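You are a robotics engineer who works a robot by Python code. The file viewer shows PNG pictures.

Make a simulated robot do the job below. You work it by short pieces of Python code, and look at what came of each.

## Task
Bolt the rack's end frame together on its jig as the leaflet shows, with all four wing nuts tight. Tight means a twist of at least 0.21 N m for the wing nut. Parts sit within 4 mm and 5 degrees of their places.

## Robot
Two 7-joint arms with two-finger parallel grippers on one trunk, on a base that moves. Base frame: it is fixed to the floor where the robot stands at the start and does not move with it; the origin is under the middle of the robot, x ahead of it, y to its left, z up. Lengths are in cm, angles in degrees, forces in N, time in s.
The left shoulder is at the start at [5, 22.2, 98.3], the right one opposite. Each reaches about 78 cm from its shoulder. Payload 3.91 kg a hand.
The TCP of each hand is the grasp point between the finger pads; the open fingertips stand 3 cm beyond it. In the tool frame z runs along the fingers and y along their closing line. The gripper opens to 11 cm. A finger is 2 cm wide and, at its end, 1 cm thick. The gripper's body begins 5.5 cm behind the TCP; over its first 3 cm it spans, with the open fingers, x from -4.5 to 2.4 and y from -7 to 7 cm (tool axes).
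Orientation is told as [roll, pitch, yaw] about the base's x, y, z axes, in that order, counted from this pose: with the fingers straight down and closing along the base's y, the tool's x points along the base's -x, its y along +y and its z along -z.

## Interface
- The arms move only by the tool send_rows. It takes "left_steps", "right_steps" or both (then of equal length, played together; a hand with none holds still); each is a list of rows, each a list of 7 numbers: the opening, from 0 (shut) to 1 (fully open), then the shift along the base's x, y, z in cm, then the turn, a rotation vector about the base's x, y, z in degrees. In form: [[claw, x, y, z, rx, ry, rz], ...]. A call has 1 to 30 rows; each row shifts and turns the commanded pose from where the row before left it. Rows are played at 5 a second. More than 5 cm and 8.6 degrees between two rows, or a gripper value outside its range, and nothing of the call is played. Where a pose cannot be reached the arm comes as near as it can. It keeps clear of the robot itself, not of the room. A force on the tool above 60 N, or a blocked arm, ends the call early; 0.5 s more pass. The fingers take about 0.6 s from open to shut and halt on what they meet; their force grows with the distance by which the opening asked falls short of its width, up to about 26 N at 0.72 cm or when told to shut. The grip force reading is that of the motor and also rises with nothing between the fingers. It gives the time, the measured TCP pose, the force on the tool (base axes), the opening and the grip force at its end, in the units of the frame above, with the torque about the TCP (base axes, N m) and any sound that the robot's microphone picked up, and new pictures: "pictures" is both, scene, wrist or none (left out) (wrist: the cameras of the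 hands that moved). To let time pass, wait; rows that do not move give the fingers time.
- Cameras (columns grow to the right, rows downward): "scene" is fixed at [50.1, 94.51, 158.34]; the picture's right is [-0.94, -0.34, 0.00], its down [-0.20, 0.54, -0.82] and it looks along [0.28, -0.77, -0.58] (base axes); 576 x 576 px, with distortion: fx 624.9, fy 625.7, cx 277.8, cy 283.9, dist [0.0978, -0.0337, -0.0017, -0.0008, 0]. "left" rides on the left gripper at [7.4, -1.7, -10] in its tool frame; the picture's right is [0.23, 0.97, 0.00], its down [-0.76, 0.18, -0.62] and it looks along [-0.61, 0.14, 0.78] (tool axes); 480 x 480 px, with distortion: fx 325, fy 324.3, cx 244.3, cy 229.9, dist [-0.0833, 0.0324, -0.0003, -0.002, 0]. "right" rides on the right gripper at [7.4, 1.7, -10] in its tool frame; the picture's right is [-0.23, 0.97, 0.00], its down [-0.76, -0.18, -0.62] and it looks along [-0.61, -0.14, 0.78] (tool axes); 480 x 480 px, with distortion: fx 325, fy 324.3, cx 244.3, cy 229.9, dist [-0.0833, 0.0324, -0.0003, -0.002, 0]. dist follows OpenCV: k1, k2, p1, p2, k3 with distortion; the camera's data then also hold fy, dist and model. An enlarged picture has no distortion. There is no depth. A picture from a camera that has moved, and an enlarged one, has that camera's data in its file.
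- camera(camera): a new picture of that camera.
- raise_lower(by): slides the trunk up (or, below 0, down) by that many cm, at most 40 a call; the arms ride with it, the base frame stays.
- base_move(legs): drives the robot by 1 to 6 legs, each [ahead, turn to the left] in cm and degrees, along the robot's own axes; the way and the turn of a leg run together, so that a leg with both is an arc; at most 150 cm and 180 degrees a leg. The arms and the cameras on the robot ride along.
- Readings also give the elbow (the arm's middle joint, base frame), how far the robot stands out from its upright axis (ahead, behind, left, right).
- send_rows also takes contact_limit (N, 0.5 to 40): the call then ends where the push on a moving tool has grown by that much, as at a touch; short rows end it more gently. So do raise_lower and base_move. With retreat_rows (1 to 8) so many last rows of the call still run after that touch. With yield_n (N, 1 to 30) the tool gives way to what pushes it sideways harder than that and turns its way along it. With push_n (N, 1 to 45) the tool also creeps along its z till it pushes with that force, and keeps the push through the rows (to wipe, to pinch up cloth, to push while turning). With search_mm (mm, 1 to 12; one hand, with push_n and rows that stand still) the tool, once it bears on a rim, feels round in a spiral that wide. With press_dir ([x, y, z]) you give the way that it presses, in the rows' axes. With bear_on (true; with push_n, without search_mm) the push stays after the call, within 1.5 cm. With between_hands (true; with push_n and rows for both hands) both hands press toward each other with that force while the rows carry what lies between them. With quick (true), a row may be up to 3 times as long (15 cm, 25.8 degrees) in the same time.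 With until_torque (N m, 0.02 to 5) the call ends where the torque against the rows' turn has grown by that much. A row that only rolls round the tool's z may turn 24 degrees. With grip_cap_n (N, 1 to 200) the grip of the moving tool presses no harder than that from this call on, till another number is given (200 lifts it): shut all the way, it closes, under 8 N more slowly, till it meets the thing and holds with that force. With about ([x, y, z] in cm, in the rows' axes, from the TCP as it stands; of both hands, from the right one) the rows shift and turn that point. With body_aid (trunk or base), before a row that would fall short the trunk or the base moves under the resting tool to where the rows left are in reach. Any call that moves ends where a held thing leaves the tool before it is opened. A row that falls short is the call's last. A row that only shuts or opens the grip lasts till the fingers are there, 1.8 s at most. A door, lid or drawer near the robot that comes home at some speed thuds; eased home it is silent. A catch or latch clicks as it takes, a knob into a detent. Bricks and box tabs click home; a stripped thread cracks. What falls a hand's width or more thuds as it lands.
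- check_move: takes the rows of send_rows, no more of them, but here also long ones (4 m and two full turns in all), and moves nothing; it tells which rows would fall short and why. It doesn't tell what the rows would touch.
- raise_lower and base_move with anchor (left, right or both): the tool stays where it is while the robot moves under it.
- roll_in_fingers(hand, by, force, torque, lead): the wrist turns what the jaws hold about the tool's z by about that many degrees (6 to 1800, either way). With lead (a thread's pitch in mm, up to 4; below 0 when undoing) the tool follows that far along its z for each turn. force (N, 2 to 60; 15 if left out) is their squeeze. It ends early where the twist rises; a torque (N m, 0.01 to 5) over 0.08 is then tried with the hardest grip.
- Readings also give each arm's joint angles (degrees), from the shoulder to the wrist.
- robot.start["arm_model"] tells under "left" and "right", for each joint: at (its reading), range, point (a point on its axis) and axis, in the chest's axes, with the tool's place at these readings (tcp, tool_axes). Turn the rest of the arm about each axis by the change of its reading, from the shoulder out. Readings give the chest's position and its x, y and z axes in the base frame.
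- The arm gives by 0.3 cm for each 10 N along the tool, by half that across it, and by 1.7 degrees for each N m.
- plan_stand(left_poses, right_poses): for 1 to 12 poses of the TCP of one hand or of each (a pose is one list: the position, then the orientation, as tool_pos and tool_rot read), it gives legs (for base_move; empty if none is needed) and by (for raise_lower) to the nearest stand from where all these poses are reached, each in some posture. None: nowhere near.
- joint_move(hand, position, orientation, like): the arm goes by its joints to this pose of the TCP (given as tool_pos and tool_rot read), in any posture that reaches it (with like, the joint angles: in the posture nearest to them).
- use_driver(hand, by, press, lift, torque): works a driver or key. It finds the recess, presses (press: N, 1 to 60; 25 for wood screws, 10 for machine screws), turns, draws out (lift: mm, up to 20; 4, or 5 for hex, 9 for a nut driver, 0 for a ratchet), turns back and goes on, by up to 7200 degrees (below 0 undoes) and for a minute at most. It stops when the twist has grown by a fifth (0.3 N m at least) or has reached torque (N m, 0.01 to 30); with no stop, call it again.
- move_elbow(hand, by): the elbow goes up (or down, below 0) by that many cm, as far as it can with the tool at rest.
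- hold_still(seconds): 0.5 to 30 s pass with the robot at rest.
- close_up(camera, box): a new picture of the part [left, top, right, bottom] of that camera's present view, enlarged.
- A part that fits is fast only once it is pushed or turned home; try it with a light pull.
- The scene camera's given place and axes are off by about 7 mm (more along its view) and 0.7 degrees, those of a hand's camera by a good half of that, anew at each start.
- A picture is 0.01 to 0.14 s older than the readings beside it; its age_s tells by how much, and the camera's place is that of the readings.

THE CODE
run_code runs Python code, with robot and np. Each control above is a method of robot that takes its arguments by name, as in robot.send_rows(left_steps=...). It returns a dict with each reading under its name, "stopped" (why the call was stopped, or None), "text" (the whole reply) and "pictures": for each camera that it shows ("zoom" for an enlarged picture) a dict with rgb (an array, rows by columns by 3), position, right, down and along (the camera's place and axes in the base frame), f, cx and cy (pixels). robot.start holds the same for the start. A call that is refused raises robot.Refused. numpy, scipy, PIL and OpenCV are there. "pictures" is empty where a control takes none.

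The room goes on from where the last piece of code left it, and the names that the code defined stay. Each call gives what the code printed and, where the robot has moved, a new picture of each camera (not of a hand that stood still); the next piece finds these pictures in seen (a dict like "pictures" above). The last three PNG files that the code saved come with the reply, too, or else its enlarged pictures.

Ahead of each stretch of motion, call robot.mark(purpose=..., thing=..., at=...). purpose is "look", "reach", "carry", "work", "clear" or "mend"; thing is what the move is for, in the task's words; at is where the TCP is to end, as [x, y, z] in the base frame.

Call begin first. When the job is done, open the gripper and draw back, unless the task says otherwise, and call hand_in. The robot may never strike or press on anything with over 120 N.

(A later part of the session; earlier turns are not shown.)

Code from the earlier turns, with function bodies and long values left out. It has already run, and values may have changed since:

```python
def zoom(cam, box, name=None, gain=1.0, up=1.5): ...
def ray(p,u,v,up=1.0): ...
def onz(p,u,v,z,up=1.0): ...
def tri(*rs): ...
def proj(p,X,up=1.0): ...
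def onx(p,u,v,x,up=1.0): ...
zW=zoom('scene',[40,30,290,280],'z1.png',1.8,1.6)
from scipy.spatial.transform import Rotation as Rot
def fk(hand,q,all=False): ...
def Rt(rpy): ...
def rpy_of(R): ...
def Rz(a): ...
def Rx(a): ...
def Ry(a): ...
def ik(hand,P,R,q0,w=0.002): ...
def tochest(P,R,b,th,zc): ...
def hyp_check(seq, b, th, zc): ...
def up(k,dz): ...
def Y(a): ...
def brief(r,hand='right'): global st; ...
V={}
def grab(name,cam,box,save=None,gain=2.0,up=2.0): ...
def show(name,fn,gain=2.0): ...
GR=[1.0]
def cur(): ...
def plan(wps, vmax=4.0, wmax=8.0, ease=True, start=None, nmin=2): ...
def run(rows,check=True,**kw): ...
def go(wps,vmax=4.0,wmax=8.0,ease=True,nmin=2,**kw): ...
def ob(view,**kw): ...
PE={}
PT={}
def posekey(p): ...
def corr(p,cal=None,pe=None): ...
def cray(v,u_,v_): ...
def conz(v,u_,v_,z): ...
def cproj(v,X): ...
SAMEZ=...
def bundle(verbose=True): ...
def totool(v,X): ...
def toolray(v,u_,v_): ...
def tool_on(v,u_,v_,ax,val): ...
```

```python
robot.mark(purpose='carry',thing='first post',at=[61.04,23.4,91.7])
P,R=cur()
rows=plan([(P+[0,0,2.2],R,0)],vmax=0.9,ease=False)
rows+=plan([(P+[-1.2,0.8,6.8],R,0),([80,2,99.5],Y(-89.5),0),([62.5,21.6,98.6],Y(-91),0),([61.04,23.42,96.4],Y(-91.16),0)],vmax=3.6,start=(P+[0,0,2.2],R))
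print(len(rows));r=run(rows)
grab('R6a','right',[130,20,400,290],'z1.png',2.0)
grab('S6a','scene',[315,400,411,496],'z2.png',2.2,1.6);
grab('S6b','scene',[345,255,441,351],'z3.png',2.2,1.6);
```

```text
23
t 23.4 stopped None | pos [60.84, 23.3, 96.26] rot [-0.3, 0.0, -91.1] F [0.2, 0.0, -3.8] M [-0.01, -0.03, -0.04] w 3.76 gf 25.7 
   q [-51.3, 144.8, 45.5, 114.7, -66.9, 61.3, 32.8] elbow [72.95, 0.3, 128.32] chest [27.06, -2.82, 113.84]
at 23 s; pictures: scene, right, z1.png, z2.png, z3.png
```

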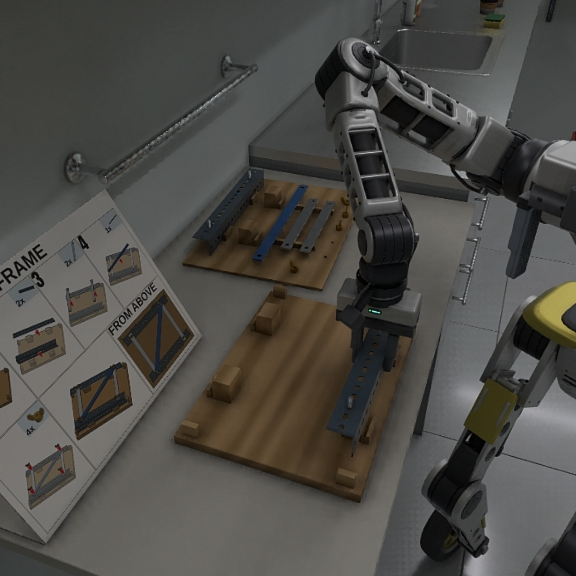

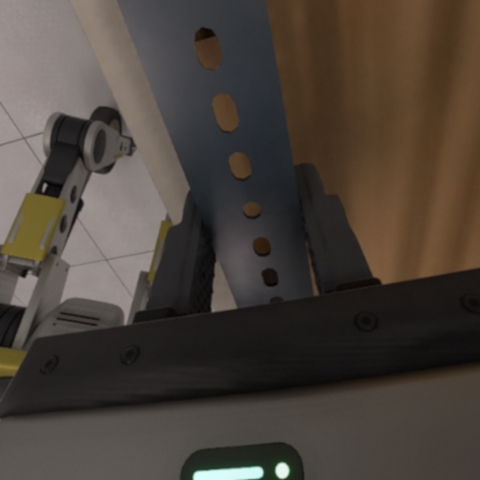

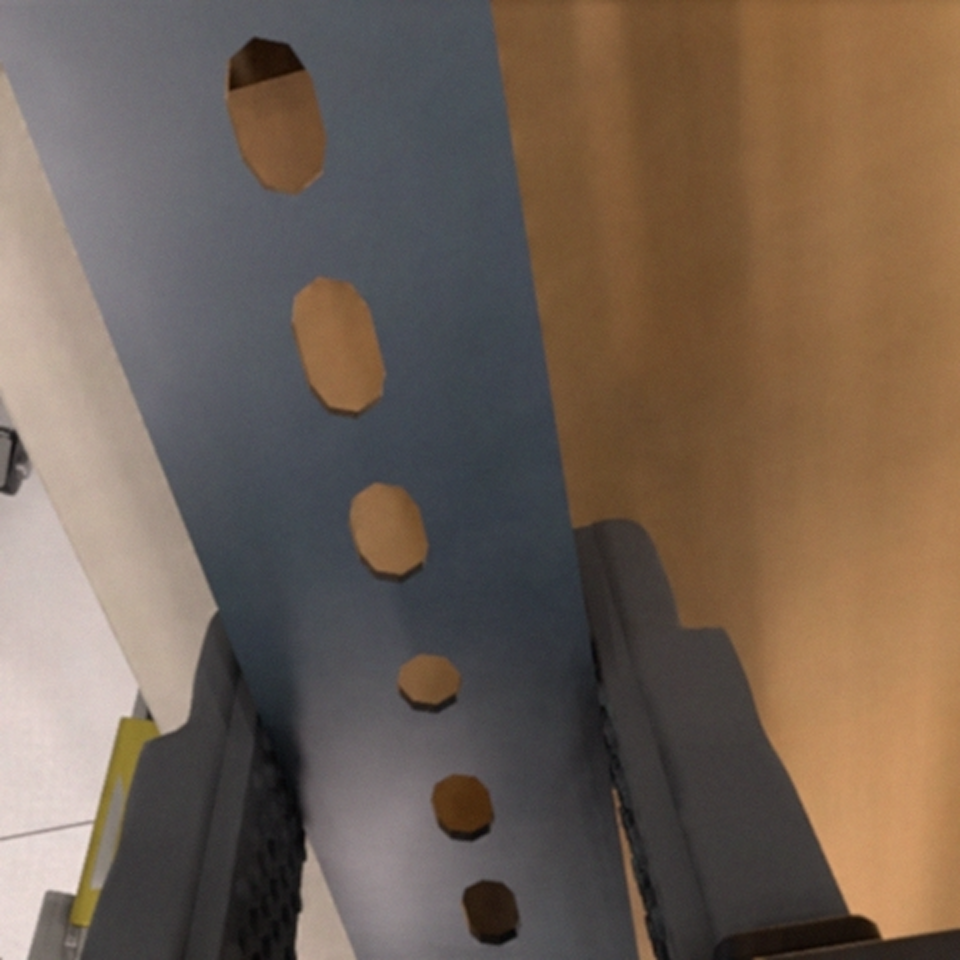

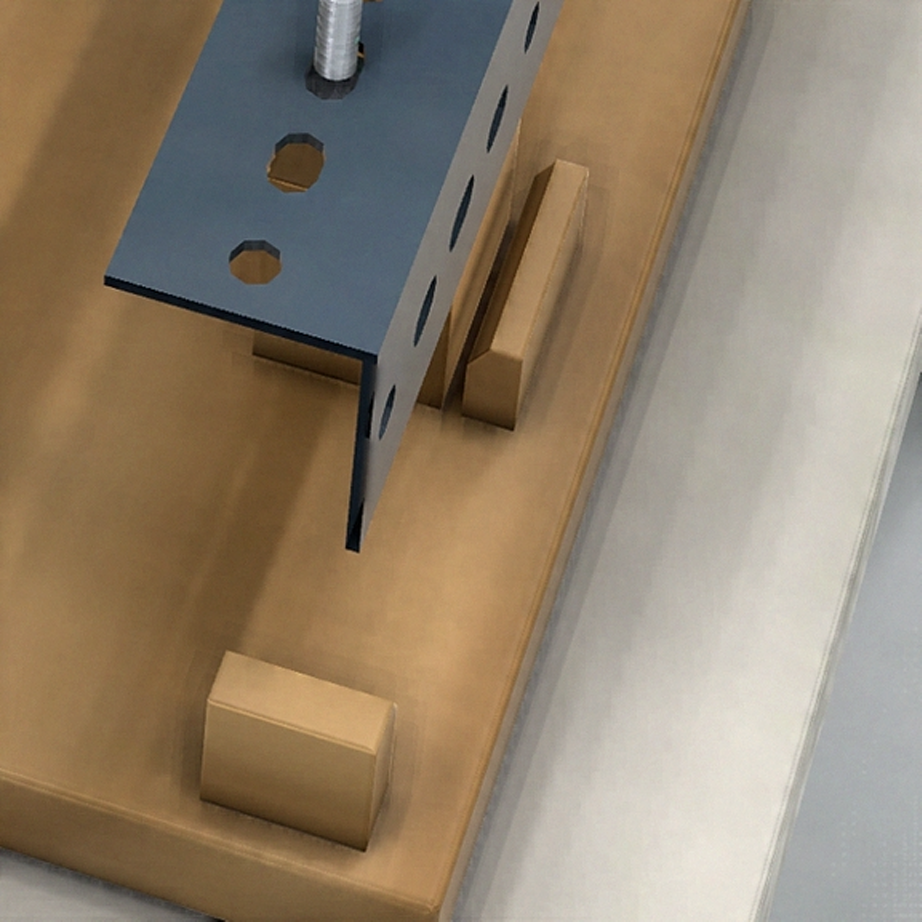

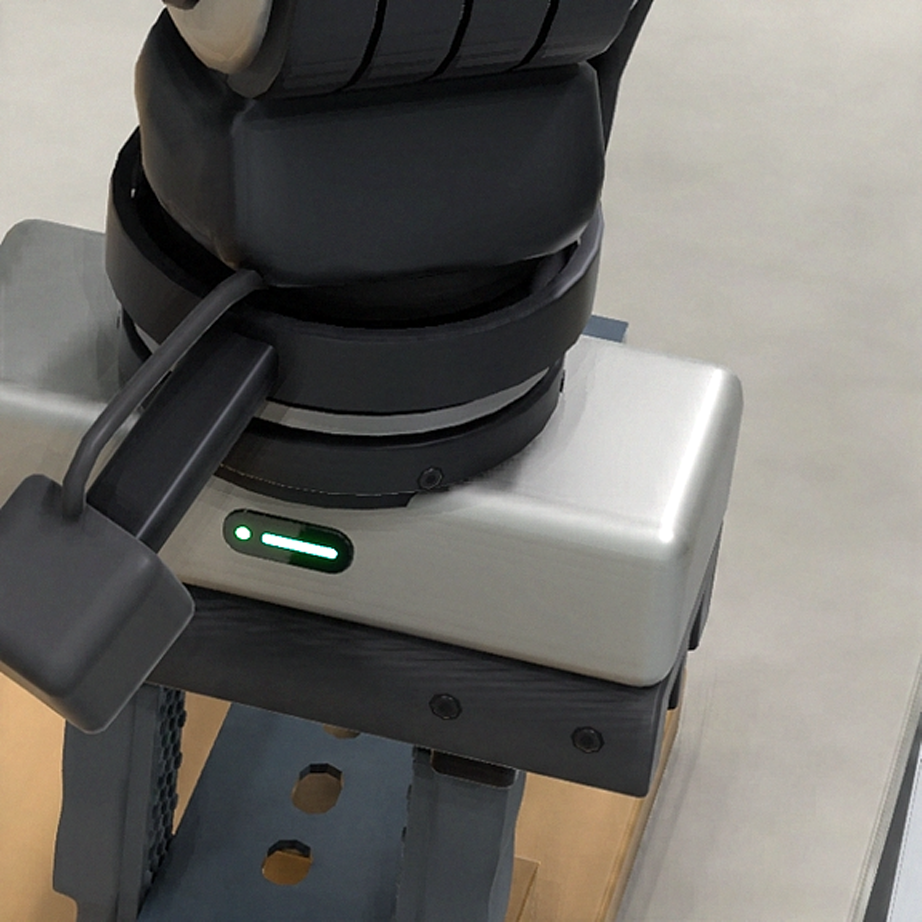

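```python
grab('L6a','left',[20,0,150,130],'z1.png',2.0)
print('slot: block foot',conz('S6a',441,408,87.57),'fence foot',conz('S6a',463,415,87.57),'stop outer',conz('S6a',201,799,87.57),conz('S6a',365,850,87.57))
print('stop inner FH',conz('zJ',135,637,87.57),'FL',conz('zJ',408,122,87.57),conz('zJ',452,132,87.57),'NL',conz('zJ',866,229,87.57),conz('zJ',917,239,87.57))
print('stop inner R2', conz('R2a',311,205,87.57),conz('R2b',620,600,87.57),conz('R2b',543,652,87.57),conz('R2c',778,816,87.57),conz('L2a',759,603,87.57))
P5,R5=V['R5a']['tp'],Rt(V['R5a']['tr']);P,R=cur()
for k in ('Bb','Bc','Be','Bc2'):
    X=P+R@R5.T@(PT[k]-P5);print(k,X,cproj('S6a',X),cproj('L6a',X))
```

```text
slot: block foot [59.62 33.83 87.57] fence foot [59.28 33.85 87.57] stop outer [61.08 41.77 87.57] [58.71 41.8  87.57]
stop inner FH [81.95 40.27 87.57] FL [83.66  5.53 87.57] [81.31  5.56 87.57] NL [60.38  6.03 87.57] [57.98  5.95 87.57]
stop inner R2 [81.32  5.74 87.57] [82.03 40.31 87.57] [84.31 40.27 87.57] [58.75 40.86 87.57] [58.76 40.67 87.57]
Bb [59.36 40.42 92.24] [[367.15 543.59]] [[644.96 658.38]]
Bc [59.38 40.45 96.22] [[385.19 349.04]] [[566.81 723.72]]
Be [63.13 40.35 96.18] [[115.35 271.01]] [[378.52 781.16]]
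Bc2 [58.5   6.27 96.18] [[  923.29 -1064.21]] [[-1749.36 -3545.53]]
at 23 s; pictures: z1.png
```

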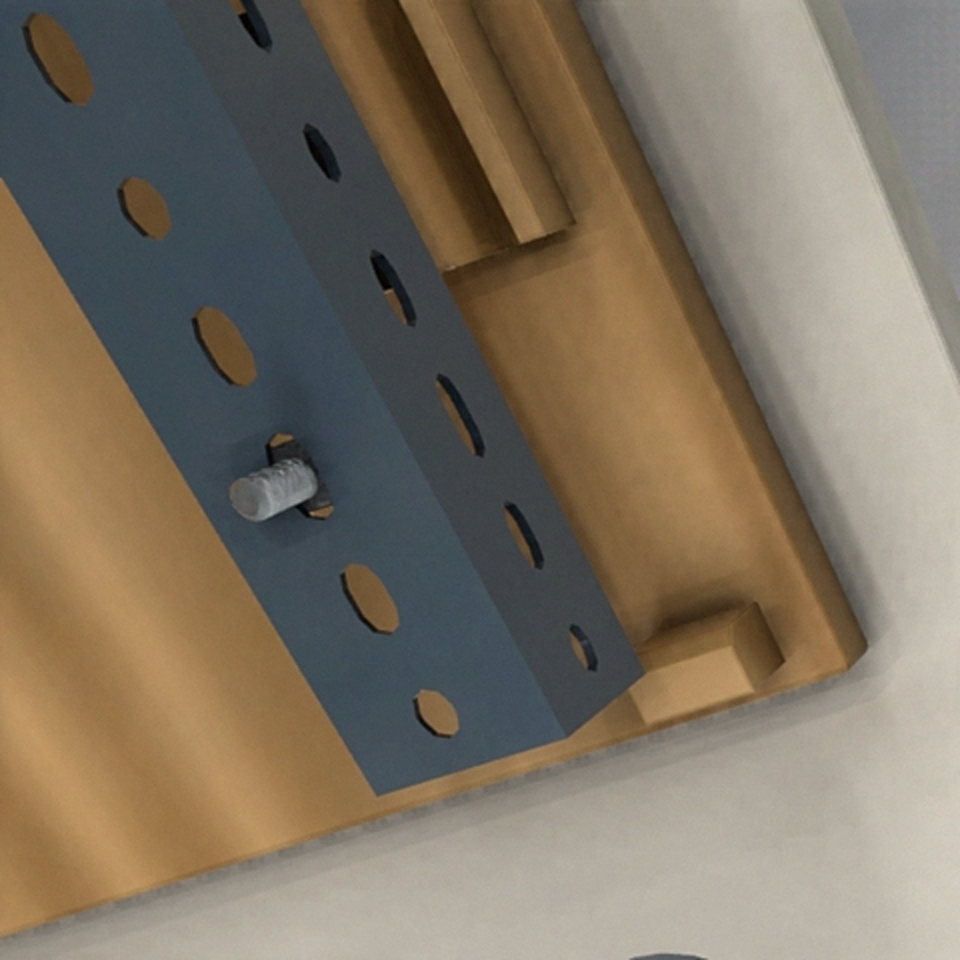

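```python
for k,a,b in (('Bb',(358,552),(645,675)),('Bc',(377,356),(567,737)),('Be',(105,277),(377,797))):
    print(k,tri(cray('S6a',*a),cray('L6a',*b)))
print('fence outer foot',tri(cray('S6a',515,430),cray('L6a',575,224)),'stop outer foot',tri(cray('S6a',365,850),cray('L6a',784,663)),'jNH',tri(cray('S6a',440,905),cray('L6a',845,667)))
print(conz('L6a',755,603,87.57))
```

```text
Bb (array([59.44, 40.67, 92.34]), [0.0228743948379112, 0.022874394837929878])
Bc (array([59.46, 40.64, 96.28]), [0.015279608258828696, 0.015279608258835129])
Be (array([63.24, 40.57, 96.29]), [0.02605509656356558, 0.02605509656357255])
fence outer foot (array([58.5 , 33.98, 87.74]), [0.04206431597655713, 0.04206431597655883]) stop outer foot (array([58.71, 41.93, 87.76]), [0.03033704088159268, 0.030337040881614073]) jNH (array([57.55, 42.37, 87.69]), [0.05368031191797799, 0.05368031191797278])
[58.8  40.74 87.57]
at 23 s; pictures: none, as the robot has not moved
```

```python
P,R=cur();Rn=Rz(-3.35)@R5
T=np.array([P[0]+0.14,P[1]-0.03,0])
r=go([(T+[0,0,95.3],Rn,0),(T+[0,0,92.6],Rn,0),(T+[0,0,91.5],Rn,0)],vmax=0.5,contact_limit=8)
print(r['text'][:200])
grab('S7a','scene',[315,400,411,496],'z2.png',2.2,1.6);grab('L7a','left',[20,0,150,130],'z1.png',2.0);
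```

```text
t 26.1 stopped None | pos [61.0, 23.31, 91.92] rot [0.3, -0.1, -91.0] F [-0.5, 2.1, 1.0] M [-0.07, 0.08, 0.08] w 3.76 gf 26.8 
   q [-56.2, 147.1, 41.9, 114.4, -72.2, 55.4, 35.3] elbow [72.75, 2.35, 126.92] chest [27.02, -2.83, 113.85]
t: 26.1
left_tool_pos: [40.49, 41.75, 126.48]
left_tool_rot: [-0.1, 0.0, 60.6]
left_wrist_force: [-0.2, 0.3, -0.4]
left_moment: [-0.03, 0.01, 0.02]
left_grip_width: 11.01
left_grip_force: 0.0
left_joi
at 26 s; pictures: scene, right, z2.png, z1.png
```

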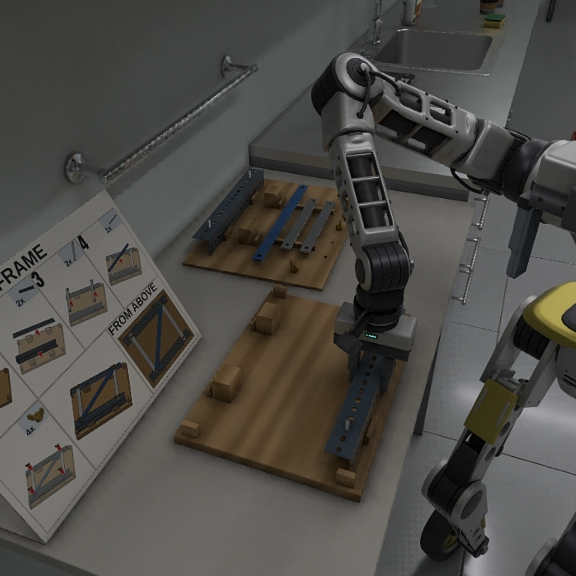

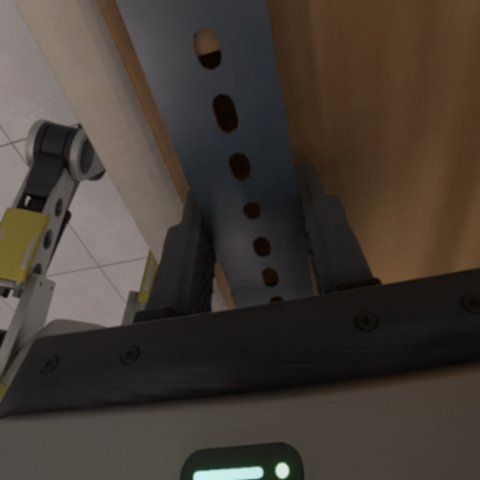

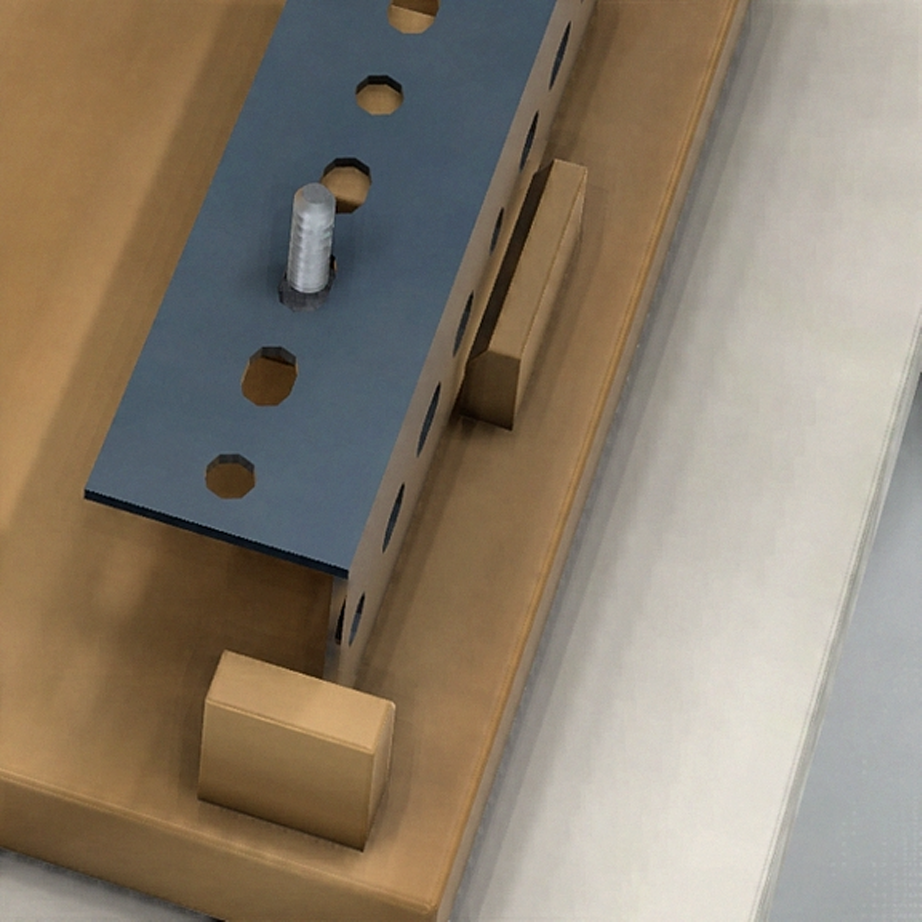

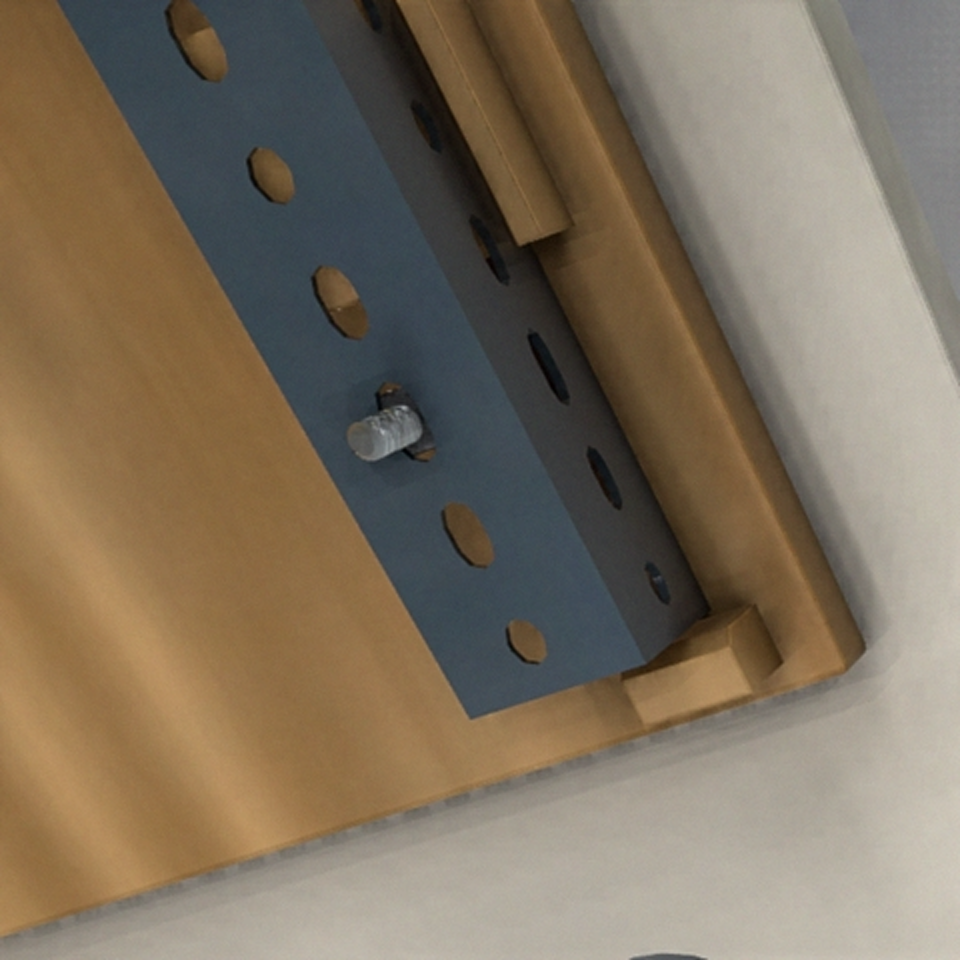

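```python
for k,a,b in (('Bc',(348,572),(645,667)),('Be',(85,491),(470,719)),('h1',(231,476),(526,642)),('tip',(316,195),(363,440))):
    print(k,tri(cray('S7a',*a),cray('L7a',*b)))
print('block top in this pair',tri(cray('zJ',669,579),cray('L2a',296,325)))
grab('S7b','scene',[325,300,441,416],'z2.png',2.2,1.6);grab('R7a','right',[130,20,400,290],'z1.png',2.0);
```

```text
Bc (array([59.58, 40.63, 91.83]), [0.04034762757190267, 0.04034762757188424])
Be (array([63.36, 40.5 , 91.78]), [0.03021811281976981, 0.030218112819779947])
h1 (array([61.51, 39.59, 91.82]), [0.019880783054761864, 0.01988078305475306])
tip (array([61.42, 35.75, 93.55]), [0.012595148025198124, 0.012595148025198415])
block top in this pair (array([62.57, 33.83, 91.49]), [0.006332460777775442, 0.006332460777794924])
at 26 s; pictures: z2.png, z1.png
```

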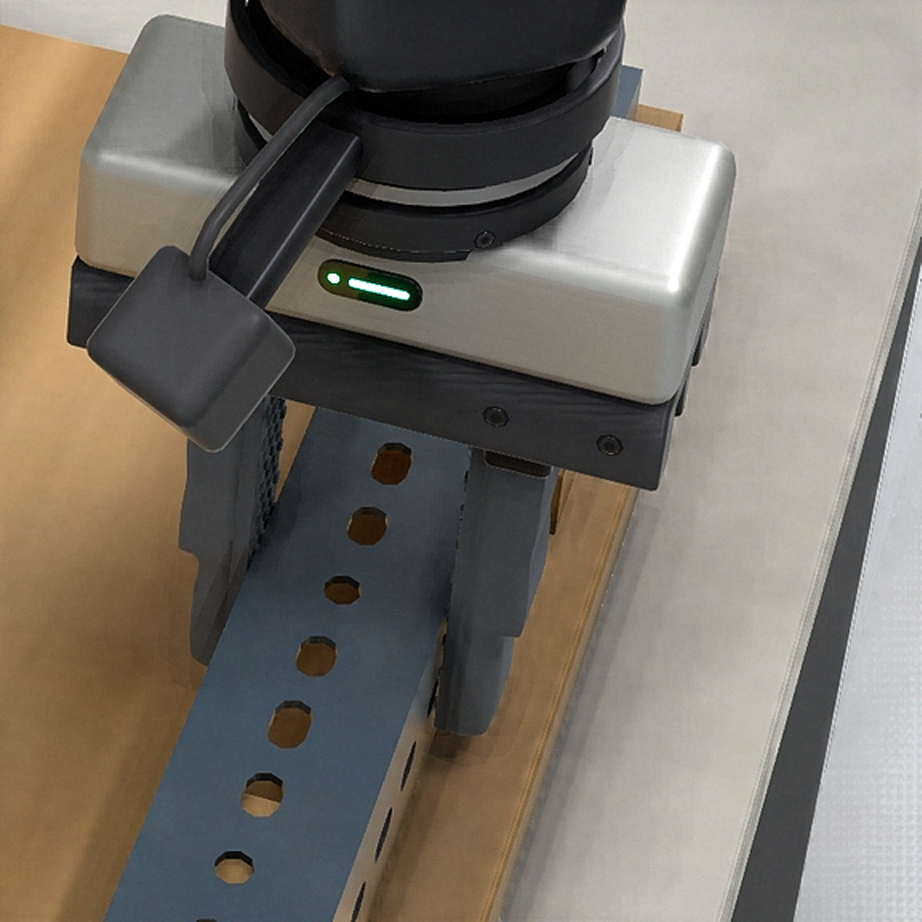

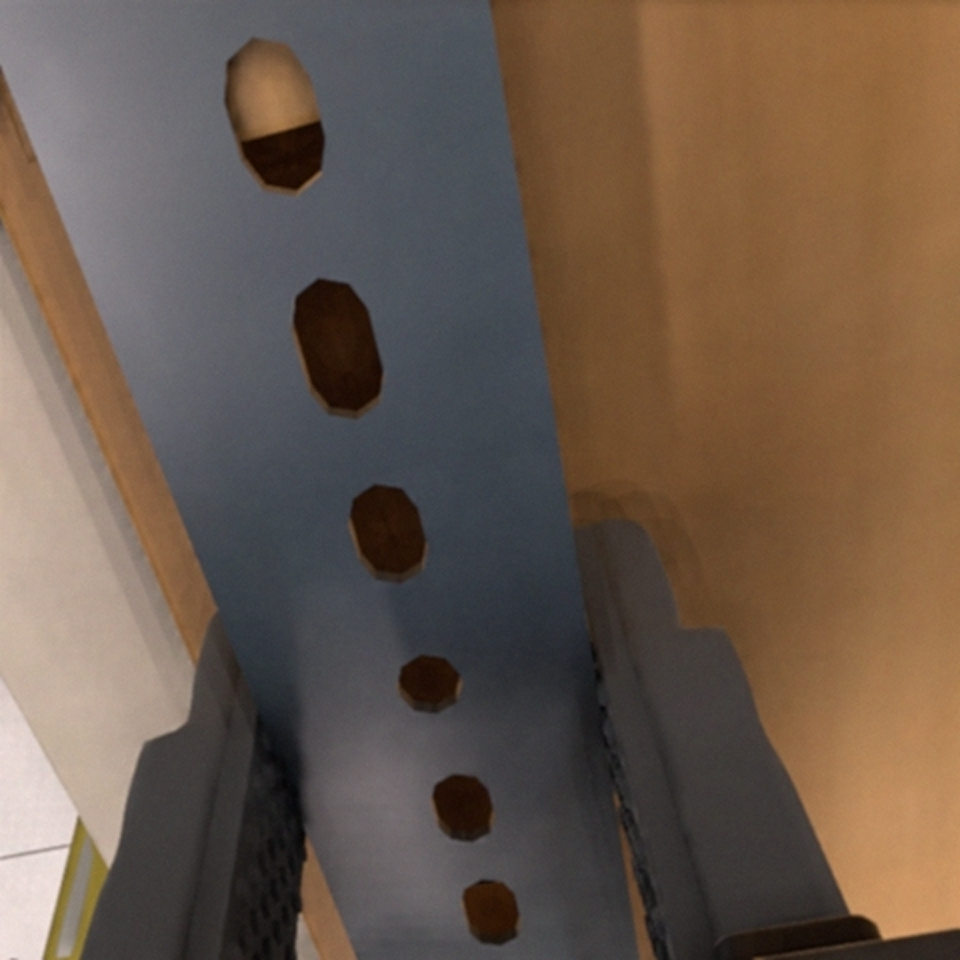

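```python
print('table z',tri(cray('zJ',733,894),cray('L0b',592,317)),tri(cray('zJ',733,894),cray('L2a',868,649)))
print('wall foot',conz('L1a',50,922,85.85),conz('L1a',900,931,85.85),conz('L1b',450,910,85.85),conz('zT',352,127,85.85),conz('R3b',900,815,85.85))
V['zW']=dict(zW,cam='scene',up=1.6)
def conx(v,u_,v_,x): return onx(corr(V[v]),u_,v_,x,V[v]['up'])
for xw in (112,112.6):
    m1=conx('zW',120,508,xw);m2=conx('zW',684,133,xw);print('mounts',m1,m2)
    for m,uv in ((m1,(243,531)),(m2,(785,139))):
        o,d=cray('zW',*uv);print('   rail',o+d*(m[2]-o[2])/d[2],o+d*(m[1]-o[1])/d[1])
```

```text
table z (array([57.56, 42.34, 85.89]), [0.026580261933044705, 0.02658026193305561]) (array([57.59, 42.37, 85.96]), [0.06553259032864199, 0.06553259032864188])
wall foot [112.27 -26.34  85.85] [112.95  12.12  85.85] [111.85 -36.75  85.85] [111.58 -48.82  85.85] [112.15 -12.52  85.85]
mounts [112.    19.36 115.29] [112.   -39.64 114.31]
   rail [105.82  19.49 115.29] [105.92  19.36 115.22]
   rail [105.62 -40.63 114.31] [105.22 -39.64 114.64]
mounts [112.6   18.64 114.87] [112.6  -40.94 113.88]
   rail [106.36  18.77 114.87] [106.46  18.64 114.8 ]
   rail [106.16 -41.93 113.88] [105.75 -40.94 114.21]
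at 26 s; pictures: none, as the robot has not moved
```

```python
RA=Rz(2.2)@Rx(-45)@Y(90); PA=np.array([103.84,-21.18,90.85])
P,R=cur()
rows0=[[0.45,0,0,0,0,0,0],[0.53,0,0,0.3,0,0,0]]
GR[0]=0.53
rows1=plan([(P+[0,0,4.5],R,0.55)],vmax=2.2,ease=False,start=(P+[0,0,0.3],R))
rows2=plan([([66,17,101],Rz(-25)@R,0.55),([82,-2,103],Rx(-15)@Y(-185),0.58),([95,-16,99],Ry(-12)@RA,0.58)],vmax=4,wmax=8.2,start=(P+[0,0,4.5],R))
rows3=plan([([102.9,-19.8,94.8],Ry(-11)@RA,0.58),(PA,RA,0.52)],vmax=4,start=(np.array([95,-16,99.]),Ry(-12)@RA))
print(len(rows0+rows1),len(rows2),len(rows3))
def longrows(seq,start=None):
    P,R=cur() if start is None else start;rows=[]
    for Pn,Rn in seq:
        rows.append([GR[0],*map(float,np.array(Pn)-P),*map(float,Rot.from_matrix(Rn@R.T).as_rotvec(degrees=True))]);P=np.array(Pn,float);R=Rn
    return rows
RF=Rz(176.64)@RA
seq=[(P+[0,0,4.5],R),([66,17,101],Rz(-25)@R),([82,-2,103],Rx(-15)@Y(-185)),([95,-16,99],Ry(-12)@RA),([102.9,-19.8,94.8],Ry(-11)@RA),(PA,RA),(PA+[0,0,1.9],RA),(PA+[-3,0,4.6],RA),([96,-18,98],Rz(8)@RA),([90,-12,99],Rz(45)@RA),([87,-7,99],Rz(90)@RA),([83.5,0,99],Rz(140)@RA),([81.5,15,98],Rz(172)@RA),([81.24,22.97,96.4],RF),([81.24,22.97,91.8],RF)]
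print(robot.check_move(right_steps=longrows(seq))['text'])
```

```text
4 26 6
every row is in reach
at 26 s; pictures: scene
```

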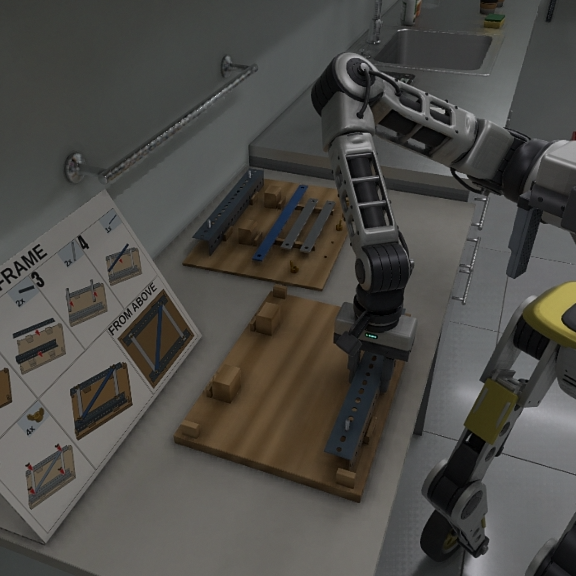

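```python
robot.mark(purpose='clear',thing='first post',at=[61,23.3,96.4])
r=run(rows0+rows1,check=False)
grab('R8a','right',[130,20,400,290]);
robot.mark(purpose='reach',thing='second post',at=PA.tolist())
r=go([([66,17,101],Rz(-25)@R,0.55),([82,-2,103],Rx(-15)@Y(-185),0.58),([95,-16,99],Ry(-12)@RA,0.58)],vmax=4,wmax=8.2)
grab('R9a','right',[100,0,420,320],'z1.png',2.0)
grab('S9','scene',[160,70,340,250],'z2.png',2.0,1.6);
```

```text
t 28.6 stopped None | pos [61.12, 23.49, 96.06] rot [0.3, -0.1, -91.0] F [-0.8, 0.5, -0.3] M [0.01, 0.03, 0.0] w 5.99 gf 0.0 
   q [-53.8, 143.5, 47.7, 114.3, -69.3, 63.4, 33.5] elbow [73.42, 0.24, 127.47] chest [27.15, -2.79, 113.87]
t 34.9 stopped None | pos [94.95, -16.26, 99.18] rot [-16.9, 44.2, 80.4] F [-1.5, -0.8, -0.5] M [0.03, 0.0, 0.04] w 6.39 gf 0.1 
   q [-6.2, 118.9, -29.7, 92.9, -94.6, 87.5, 152.2] elbow [73.34, -19.63, 127.13] chest [27.02, -2.85, 113.8]
at 35 s; pictures: scene, right, z1.png, z2.png
```

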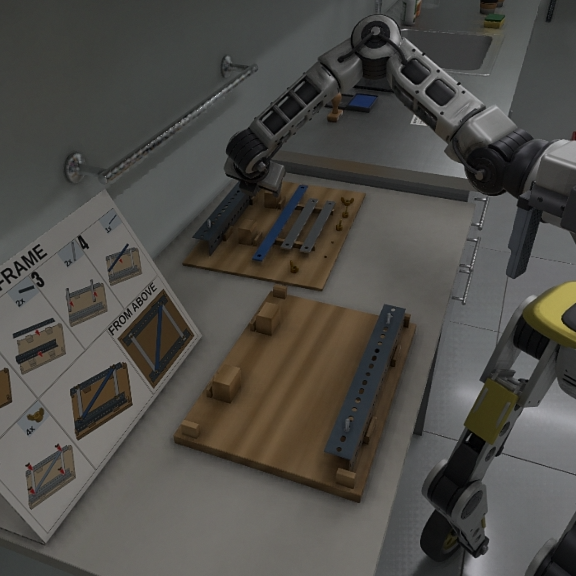

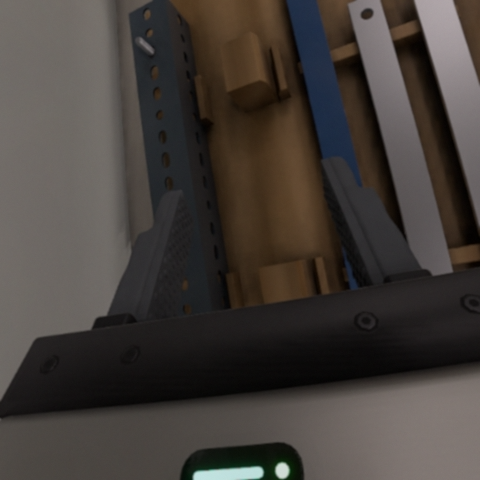

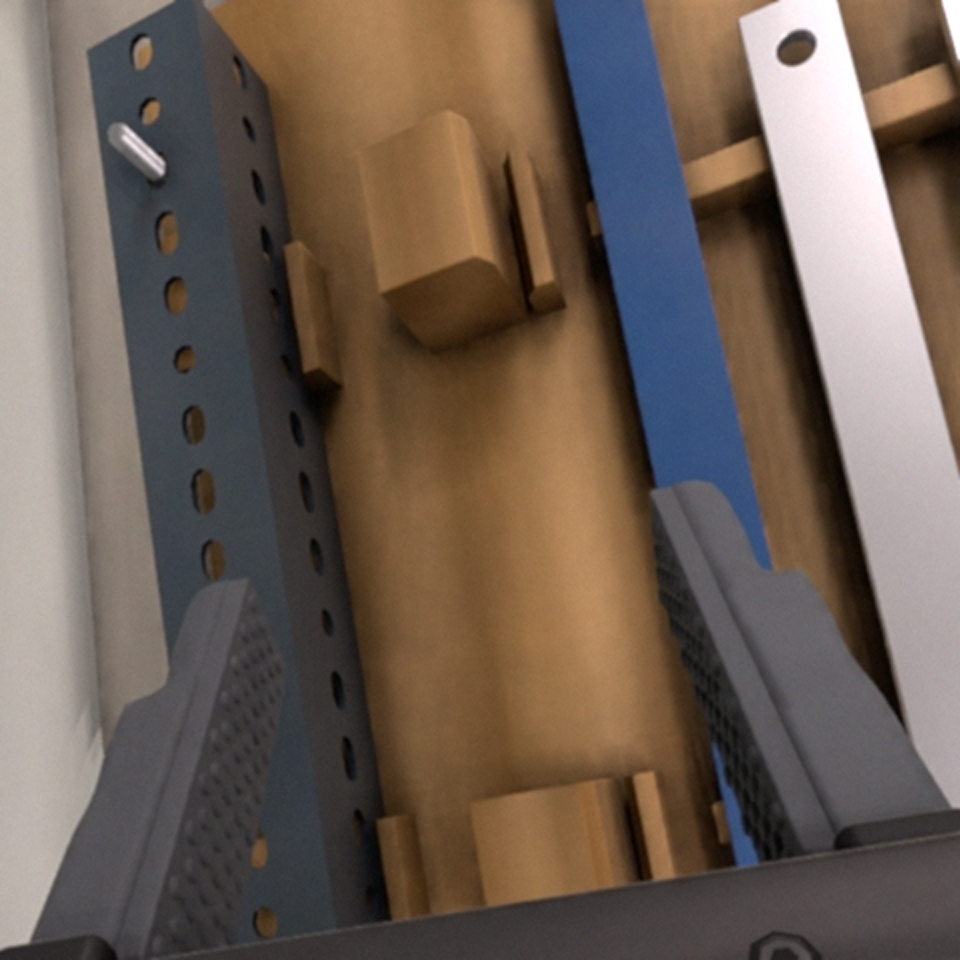

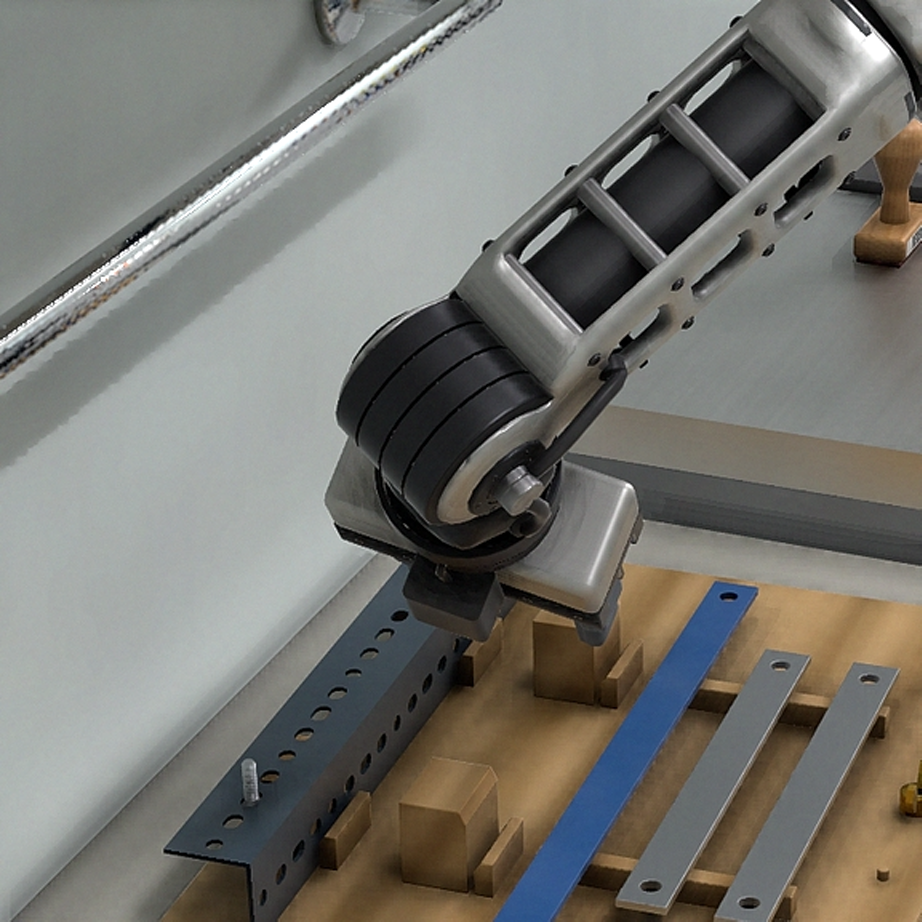

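```python
ob('R9a',g12=(796,47),Ah12=(194,424),Ah11=(203,491),Ah10=(213,559),Ah5=(265,921),Ae2=(88,50),tb1=(384,293),tb2=(360,155),tb3=(437,351))
ob('S9',Ah12=(400,615),Ah11=(385,635),Ah10=(370,653),Ah5=(287,756),Ah1=(214,845),Ah2=(233,821),g12=(781,665),g22=(869,679),u2=(729,596),g11=(651,886),g21=(748,903),tb1=(532,621),tb3=(533,696))
SAMEZ[3]+=['Ah5','Ah10','Ah11','Ah12','Ae2']
bundle(False)
for k in ['Ah1','Ah2','Ah5','Ah10','Ah11','Ah12','Ac','Ae','Ae2','g12','jNH','bFHa']: print(k,PT[k])
print(PE[posekey(V['R9a'])]); print(rpy_of(Ry(-12)@RA),rpy_of(RA))
```

```text
scene [ 0.31 -0.43 -0.04 -0.39 -0.17  0.1 ] +- [0.16 0.16 0.18 0.05 0.07 0.07]
left [-0.31 -0.09  0.37 -0.19 -0.31  0.27] +- [0.1  0.14 0.12 0.14 0.11 0.08]
right [-0.43 -0.32 -0.43  0.3   0.01  0.52] +- [0.05 0.07 0.12 0.08 0.08 0.07]
  big zT trNH [-4.5  -0.07]
  big R1a Bc2 [-2.81 -5.22]
rms 0.887580411165456
Ah1 [103.39  -4.95  90.68]
Ah2 [103.44  -6.85  90.69]
Ah5 [103.66 -12.56  90.68]
Ah10 [104.03 -22.07  90.69]
Ah11 [104.11 -23.97  90.68]
Ah12 [104.18 -25.89  90.68]
Ac [101.38  -4.06  90.68]
Ae [105.15  -3.92  90.67]
Ae2 [106.47 -38.17  90.68]
g12 [ 87.77 -31.77  88.17]
jNH [57.6  42.35 87.5 ]
bFHa [80.15 33.5  91.48]
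[-0.02  0.    0.02 -0.01  0.02  0.01]
[-16.85  44.21  80.32] [-0.  45.  92.2]
at 35 s; pictures: none, as the robot has not moved
```

```python
RA=Rz(2.16)@Rx(-45)@Y(90); PA=np.array([103.89,-21.12,90.8])
r=go([([102.6,-19.6,94.9],Ry(-12)@RA,0.58),([103.6,-20.7,92.2],Ry(-5)@RA,0.56),(PA,RA,0.50)],vmax=2.0,wmax=4)
grab('R10a','right',[100,0,420,320],'z1.png',2.0)
grab('S10','scene',[130,90,310,270],'z2.png',2.0,1.6);
print(Rot.from_matrix(RA@cur()[1].T).as_rotvec(degrees=True))
```

```text
t 37.7 stopped None | pos [103.94, -21.11, 90.65] rot [-0.5, 45.0, 91.7] F [-0.4, -0.3, 1.3] M [-0.03, 0.01, -0.01] w 5.49 gf 0.1 
   q [-64.0, 110.5, 9.8, 46.4, -83.7, 79.4, 121.1] elbow [78.02, -13.93, 117.01] chest [27.02, -2.85, 113.8]
[-0.01  0.35  0.11]
at 38 s; pictures: scene, right, z1.png, z2.png
```

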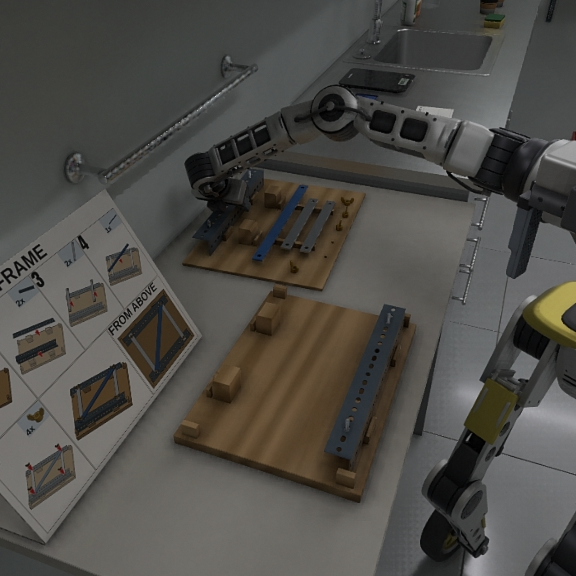

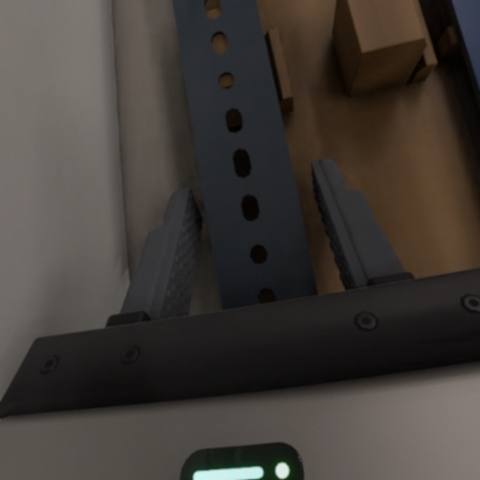

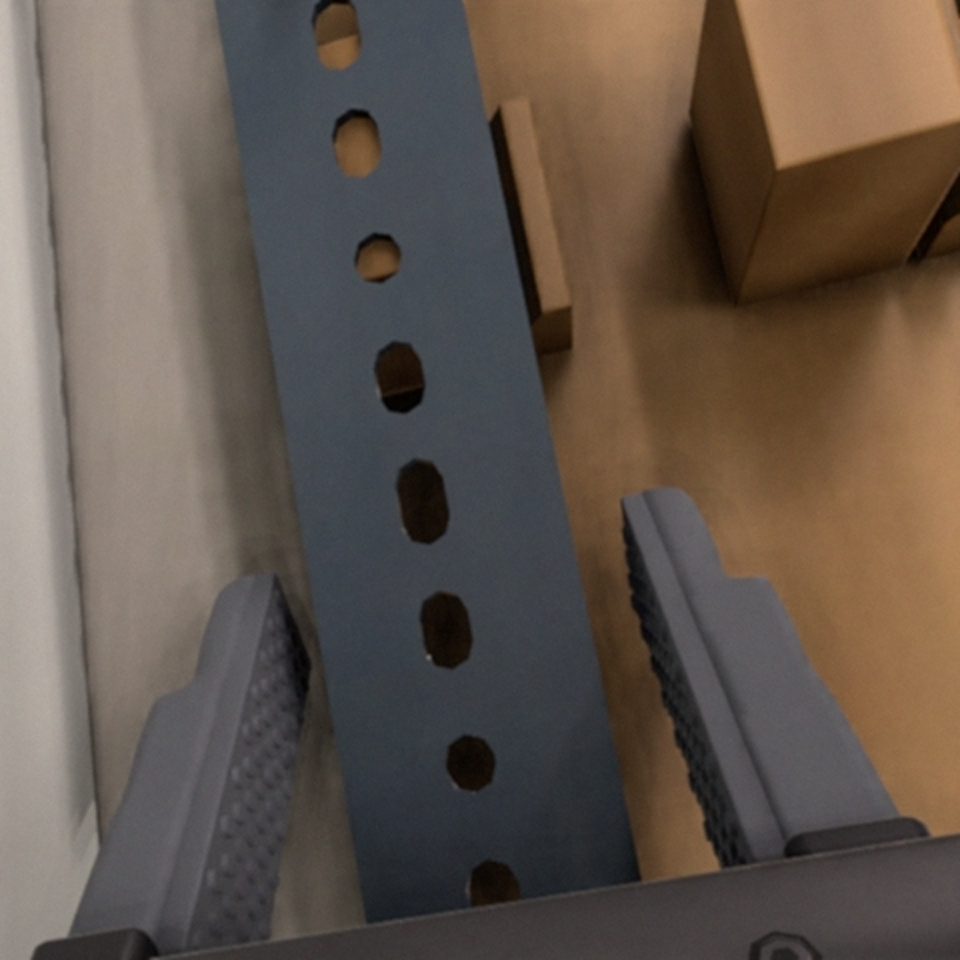

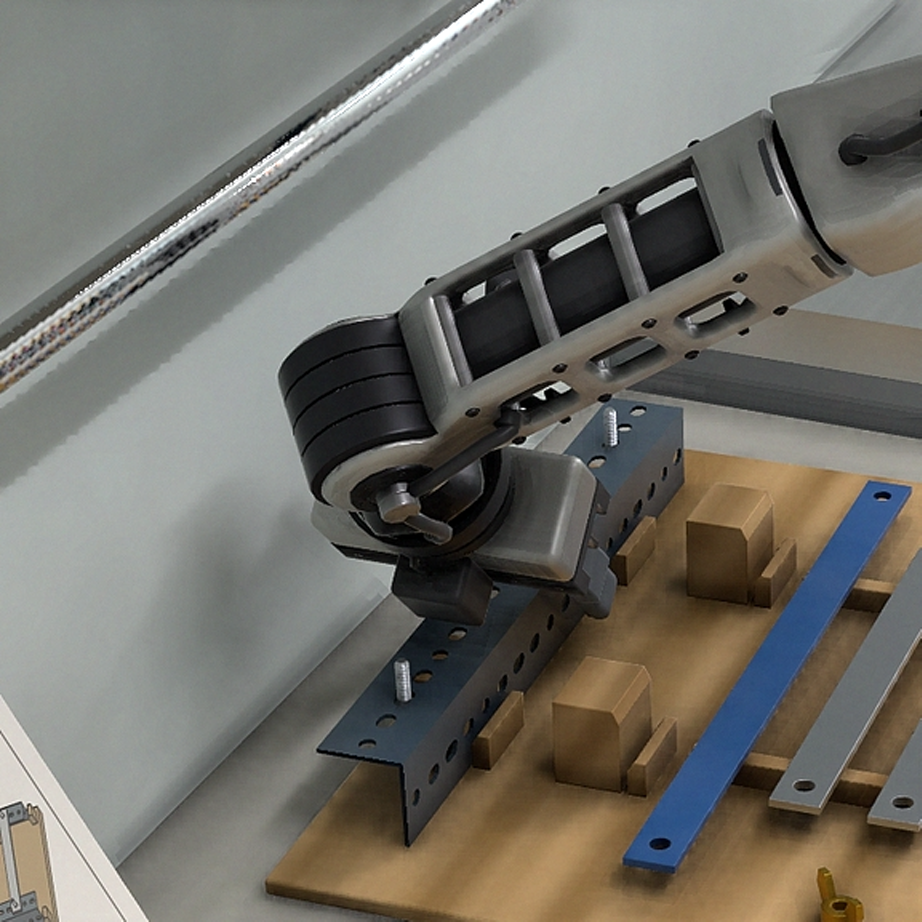

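```python
ob('R10a',Ah12=(399,377),Ah11=(423,501),Ah10=(446,630),tb1=(779,168),tb3=(738,303))
print([conz('R10a',*uv,90.68) for uv in ((357,143),(378,258),(399,377),(423,501),(446,630),(471,763))])
r=run([[0.40,-0.03,0,0.05,0,0.2,0.05],[0.2,0,0,0,0,0.1,0.05],[0.0,0,0,0,0,0,0],[0,0,0,0,0,0,0]],check=False)
grab('R11a','right',[100,0,420,320],'z1.png',2.0);
```

```text
[array([104.23, -29.71,  90.68]), array([104.16, -27.79,  90.68]), array([104.09, -25.89,  90.68]), array([104.  , -23.96,  90.68]), array([103.94, -22.04,  90.68]), array([103.85, -20.13,  90.68])]
t 39.6 stopped None | pos [103.97, -21.22, 90.81] rot [0.5, 44.8, 92.4] F [-0.8, -0.8, -0.1] M [0.02, -0.01, -0.02] w 3.77 gf 26.3 
   q [-64.1, 110.5, 9.9, 45.9, -83.4, 79.6, 120.0] elbow [78.0, -14.14, 116.75] chest [27.06, -2.86, 113.8]
at 40 s; pictures: scene, right, z1.png
```

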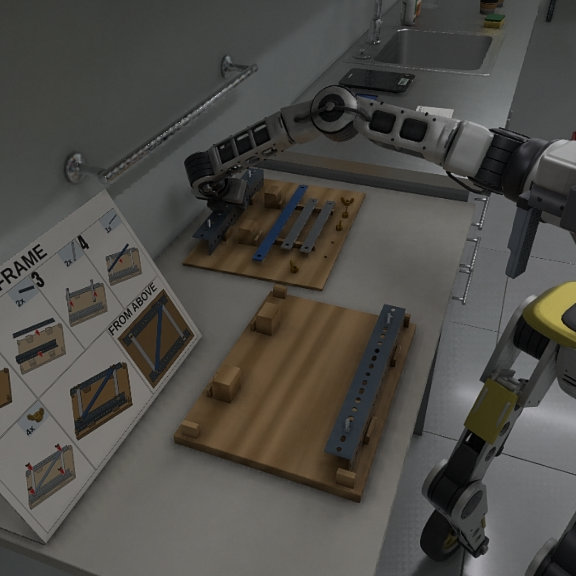

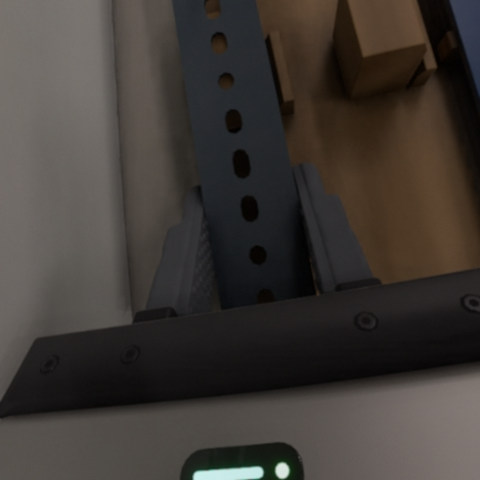

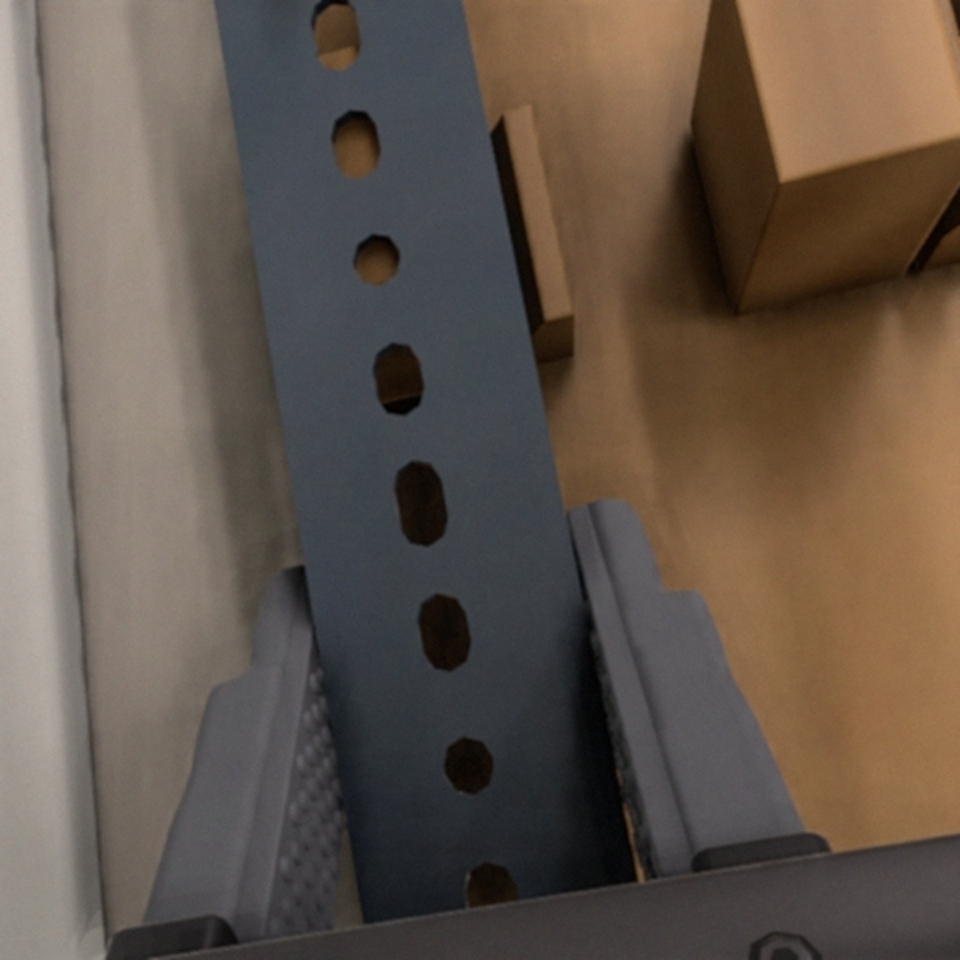

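```python
hs=[conz('R11a',*uv,90.68) for uv in ((356,144),(376,259),(398,379),(421,503),(444,632),(469,765))]
print(hs)
P11,R11=cur()
cA=(hs[-1]+hs[-2])/2-[0.1,0,0]; print('centre',cA,'dir',np.degrees(np.arctan2(hs[0][0]-hs[-1][0],hs[-1][1]-hs[0][1])))
RF=Rz(176.68)@R11
PF=np.array([81.26,22.99,0])-Rz(176.68)@(cA-P11)*[1,1,0]; print(PF)
robot.mark(purpose='carry',thing='second post',at=[float(PF[0]),float(PF[1]),91.8])
rows=[[0,0,0,0.8,0,0,0],[0,0,0,1.1,0,0,0],[0,-1.0,0,1.0,0,0,0],[0,-2.0,0.2,1.6,0,0,0]]
S0=P11+[-3,0.2,4.5]
rows+=plan([([96.5,-18.5,98],Rz(12)@R11,0),([90.5,-12.5,99],Rz(48)@R11,0),([87,-7,99],Rz(92)@R11,0),([83.5,1,99],Rz(138)@R11,0),([81.5,16,98.2],Rz(168)@R11,0),(PF+[0,0,96.5],RF,0)],vmax=4.2,wmax=8.3,start=(S0,R11))
print(len(rows))
r=run(rows)
grab('R12a','right',[100,0,420,320],'z1.png',2.0)
grab('S12a','scene',[165,350,261,446],'z2.png',2.2,1.6);
grab('S12b','scene',[160,210,340,390],'z3.png',2.2,1.6);
```

```text
[array([104.31, -29.78,  90.68]), array([104.25, -27.87,  90.68]), array([104.17, -25.95,  90.68]), array([104.09, -24.03,  90.68]), array([104.02, -22.11,  90.68]), array([103.93, -20.2 ,  90.68])]
centre [103.88 -21.16  90.68] dir 2.253877789509474
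[81.17 23.06  0.  ]
28
t 45.6 stopped None | pos [81.17, 23.33, 96.71] rot [0.0, 44.7, -91.3] F [0.8, 0.7, -3.1] M [0.0, 0.07, 0.02] w 3.77 gf 26.4 
   q [-31.0, 135.6, -6.6, 108.6, -133.0, -11.0, 68.0] elbow [73.24, -8.77, 130.76] chest [27.06, -2.82, 113.76]
at 46 s; pictures: scene, right, z1.png, z2.png, z3.png
```

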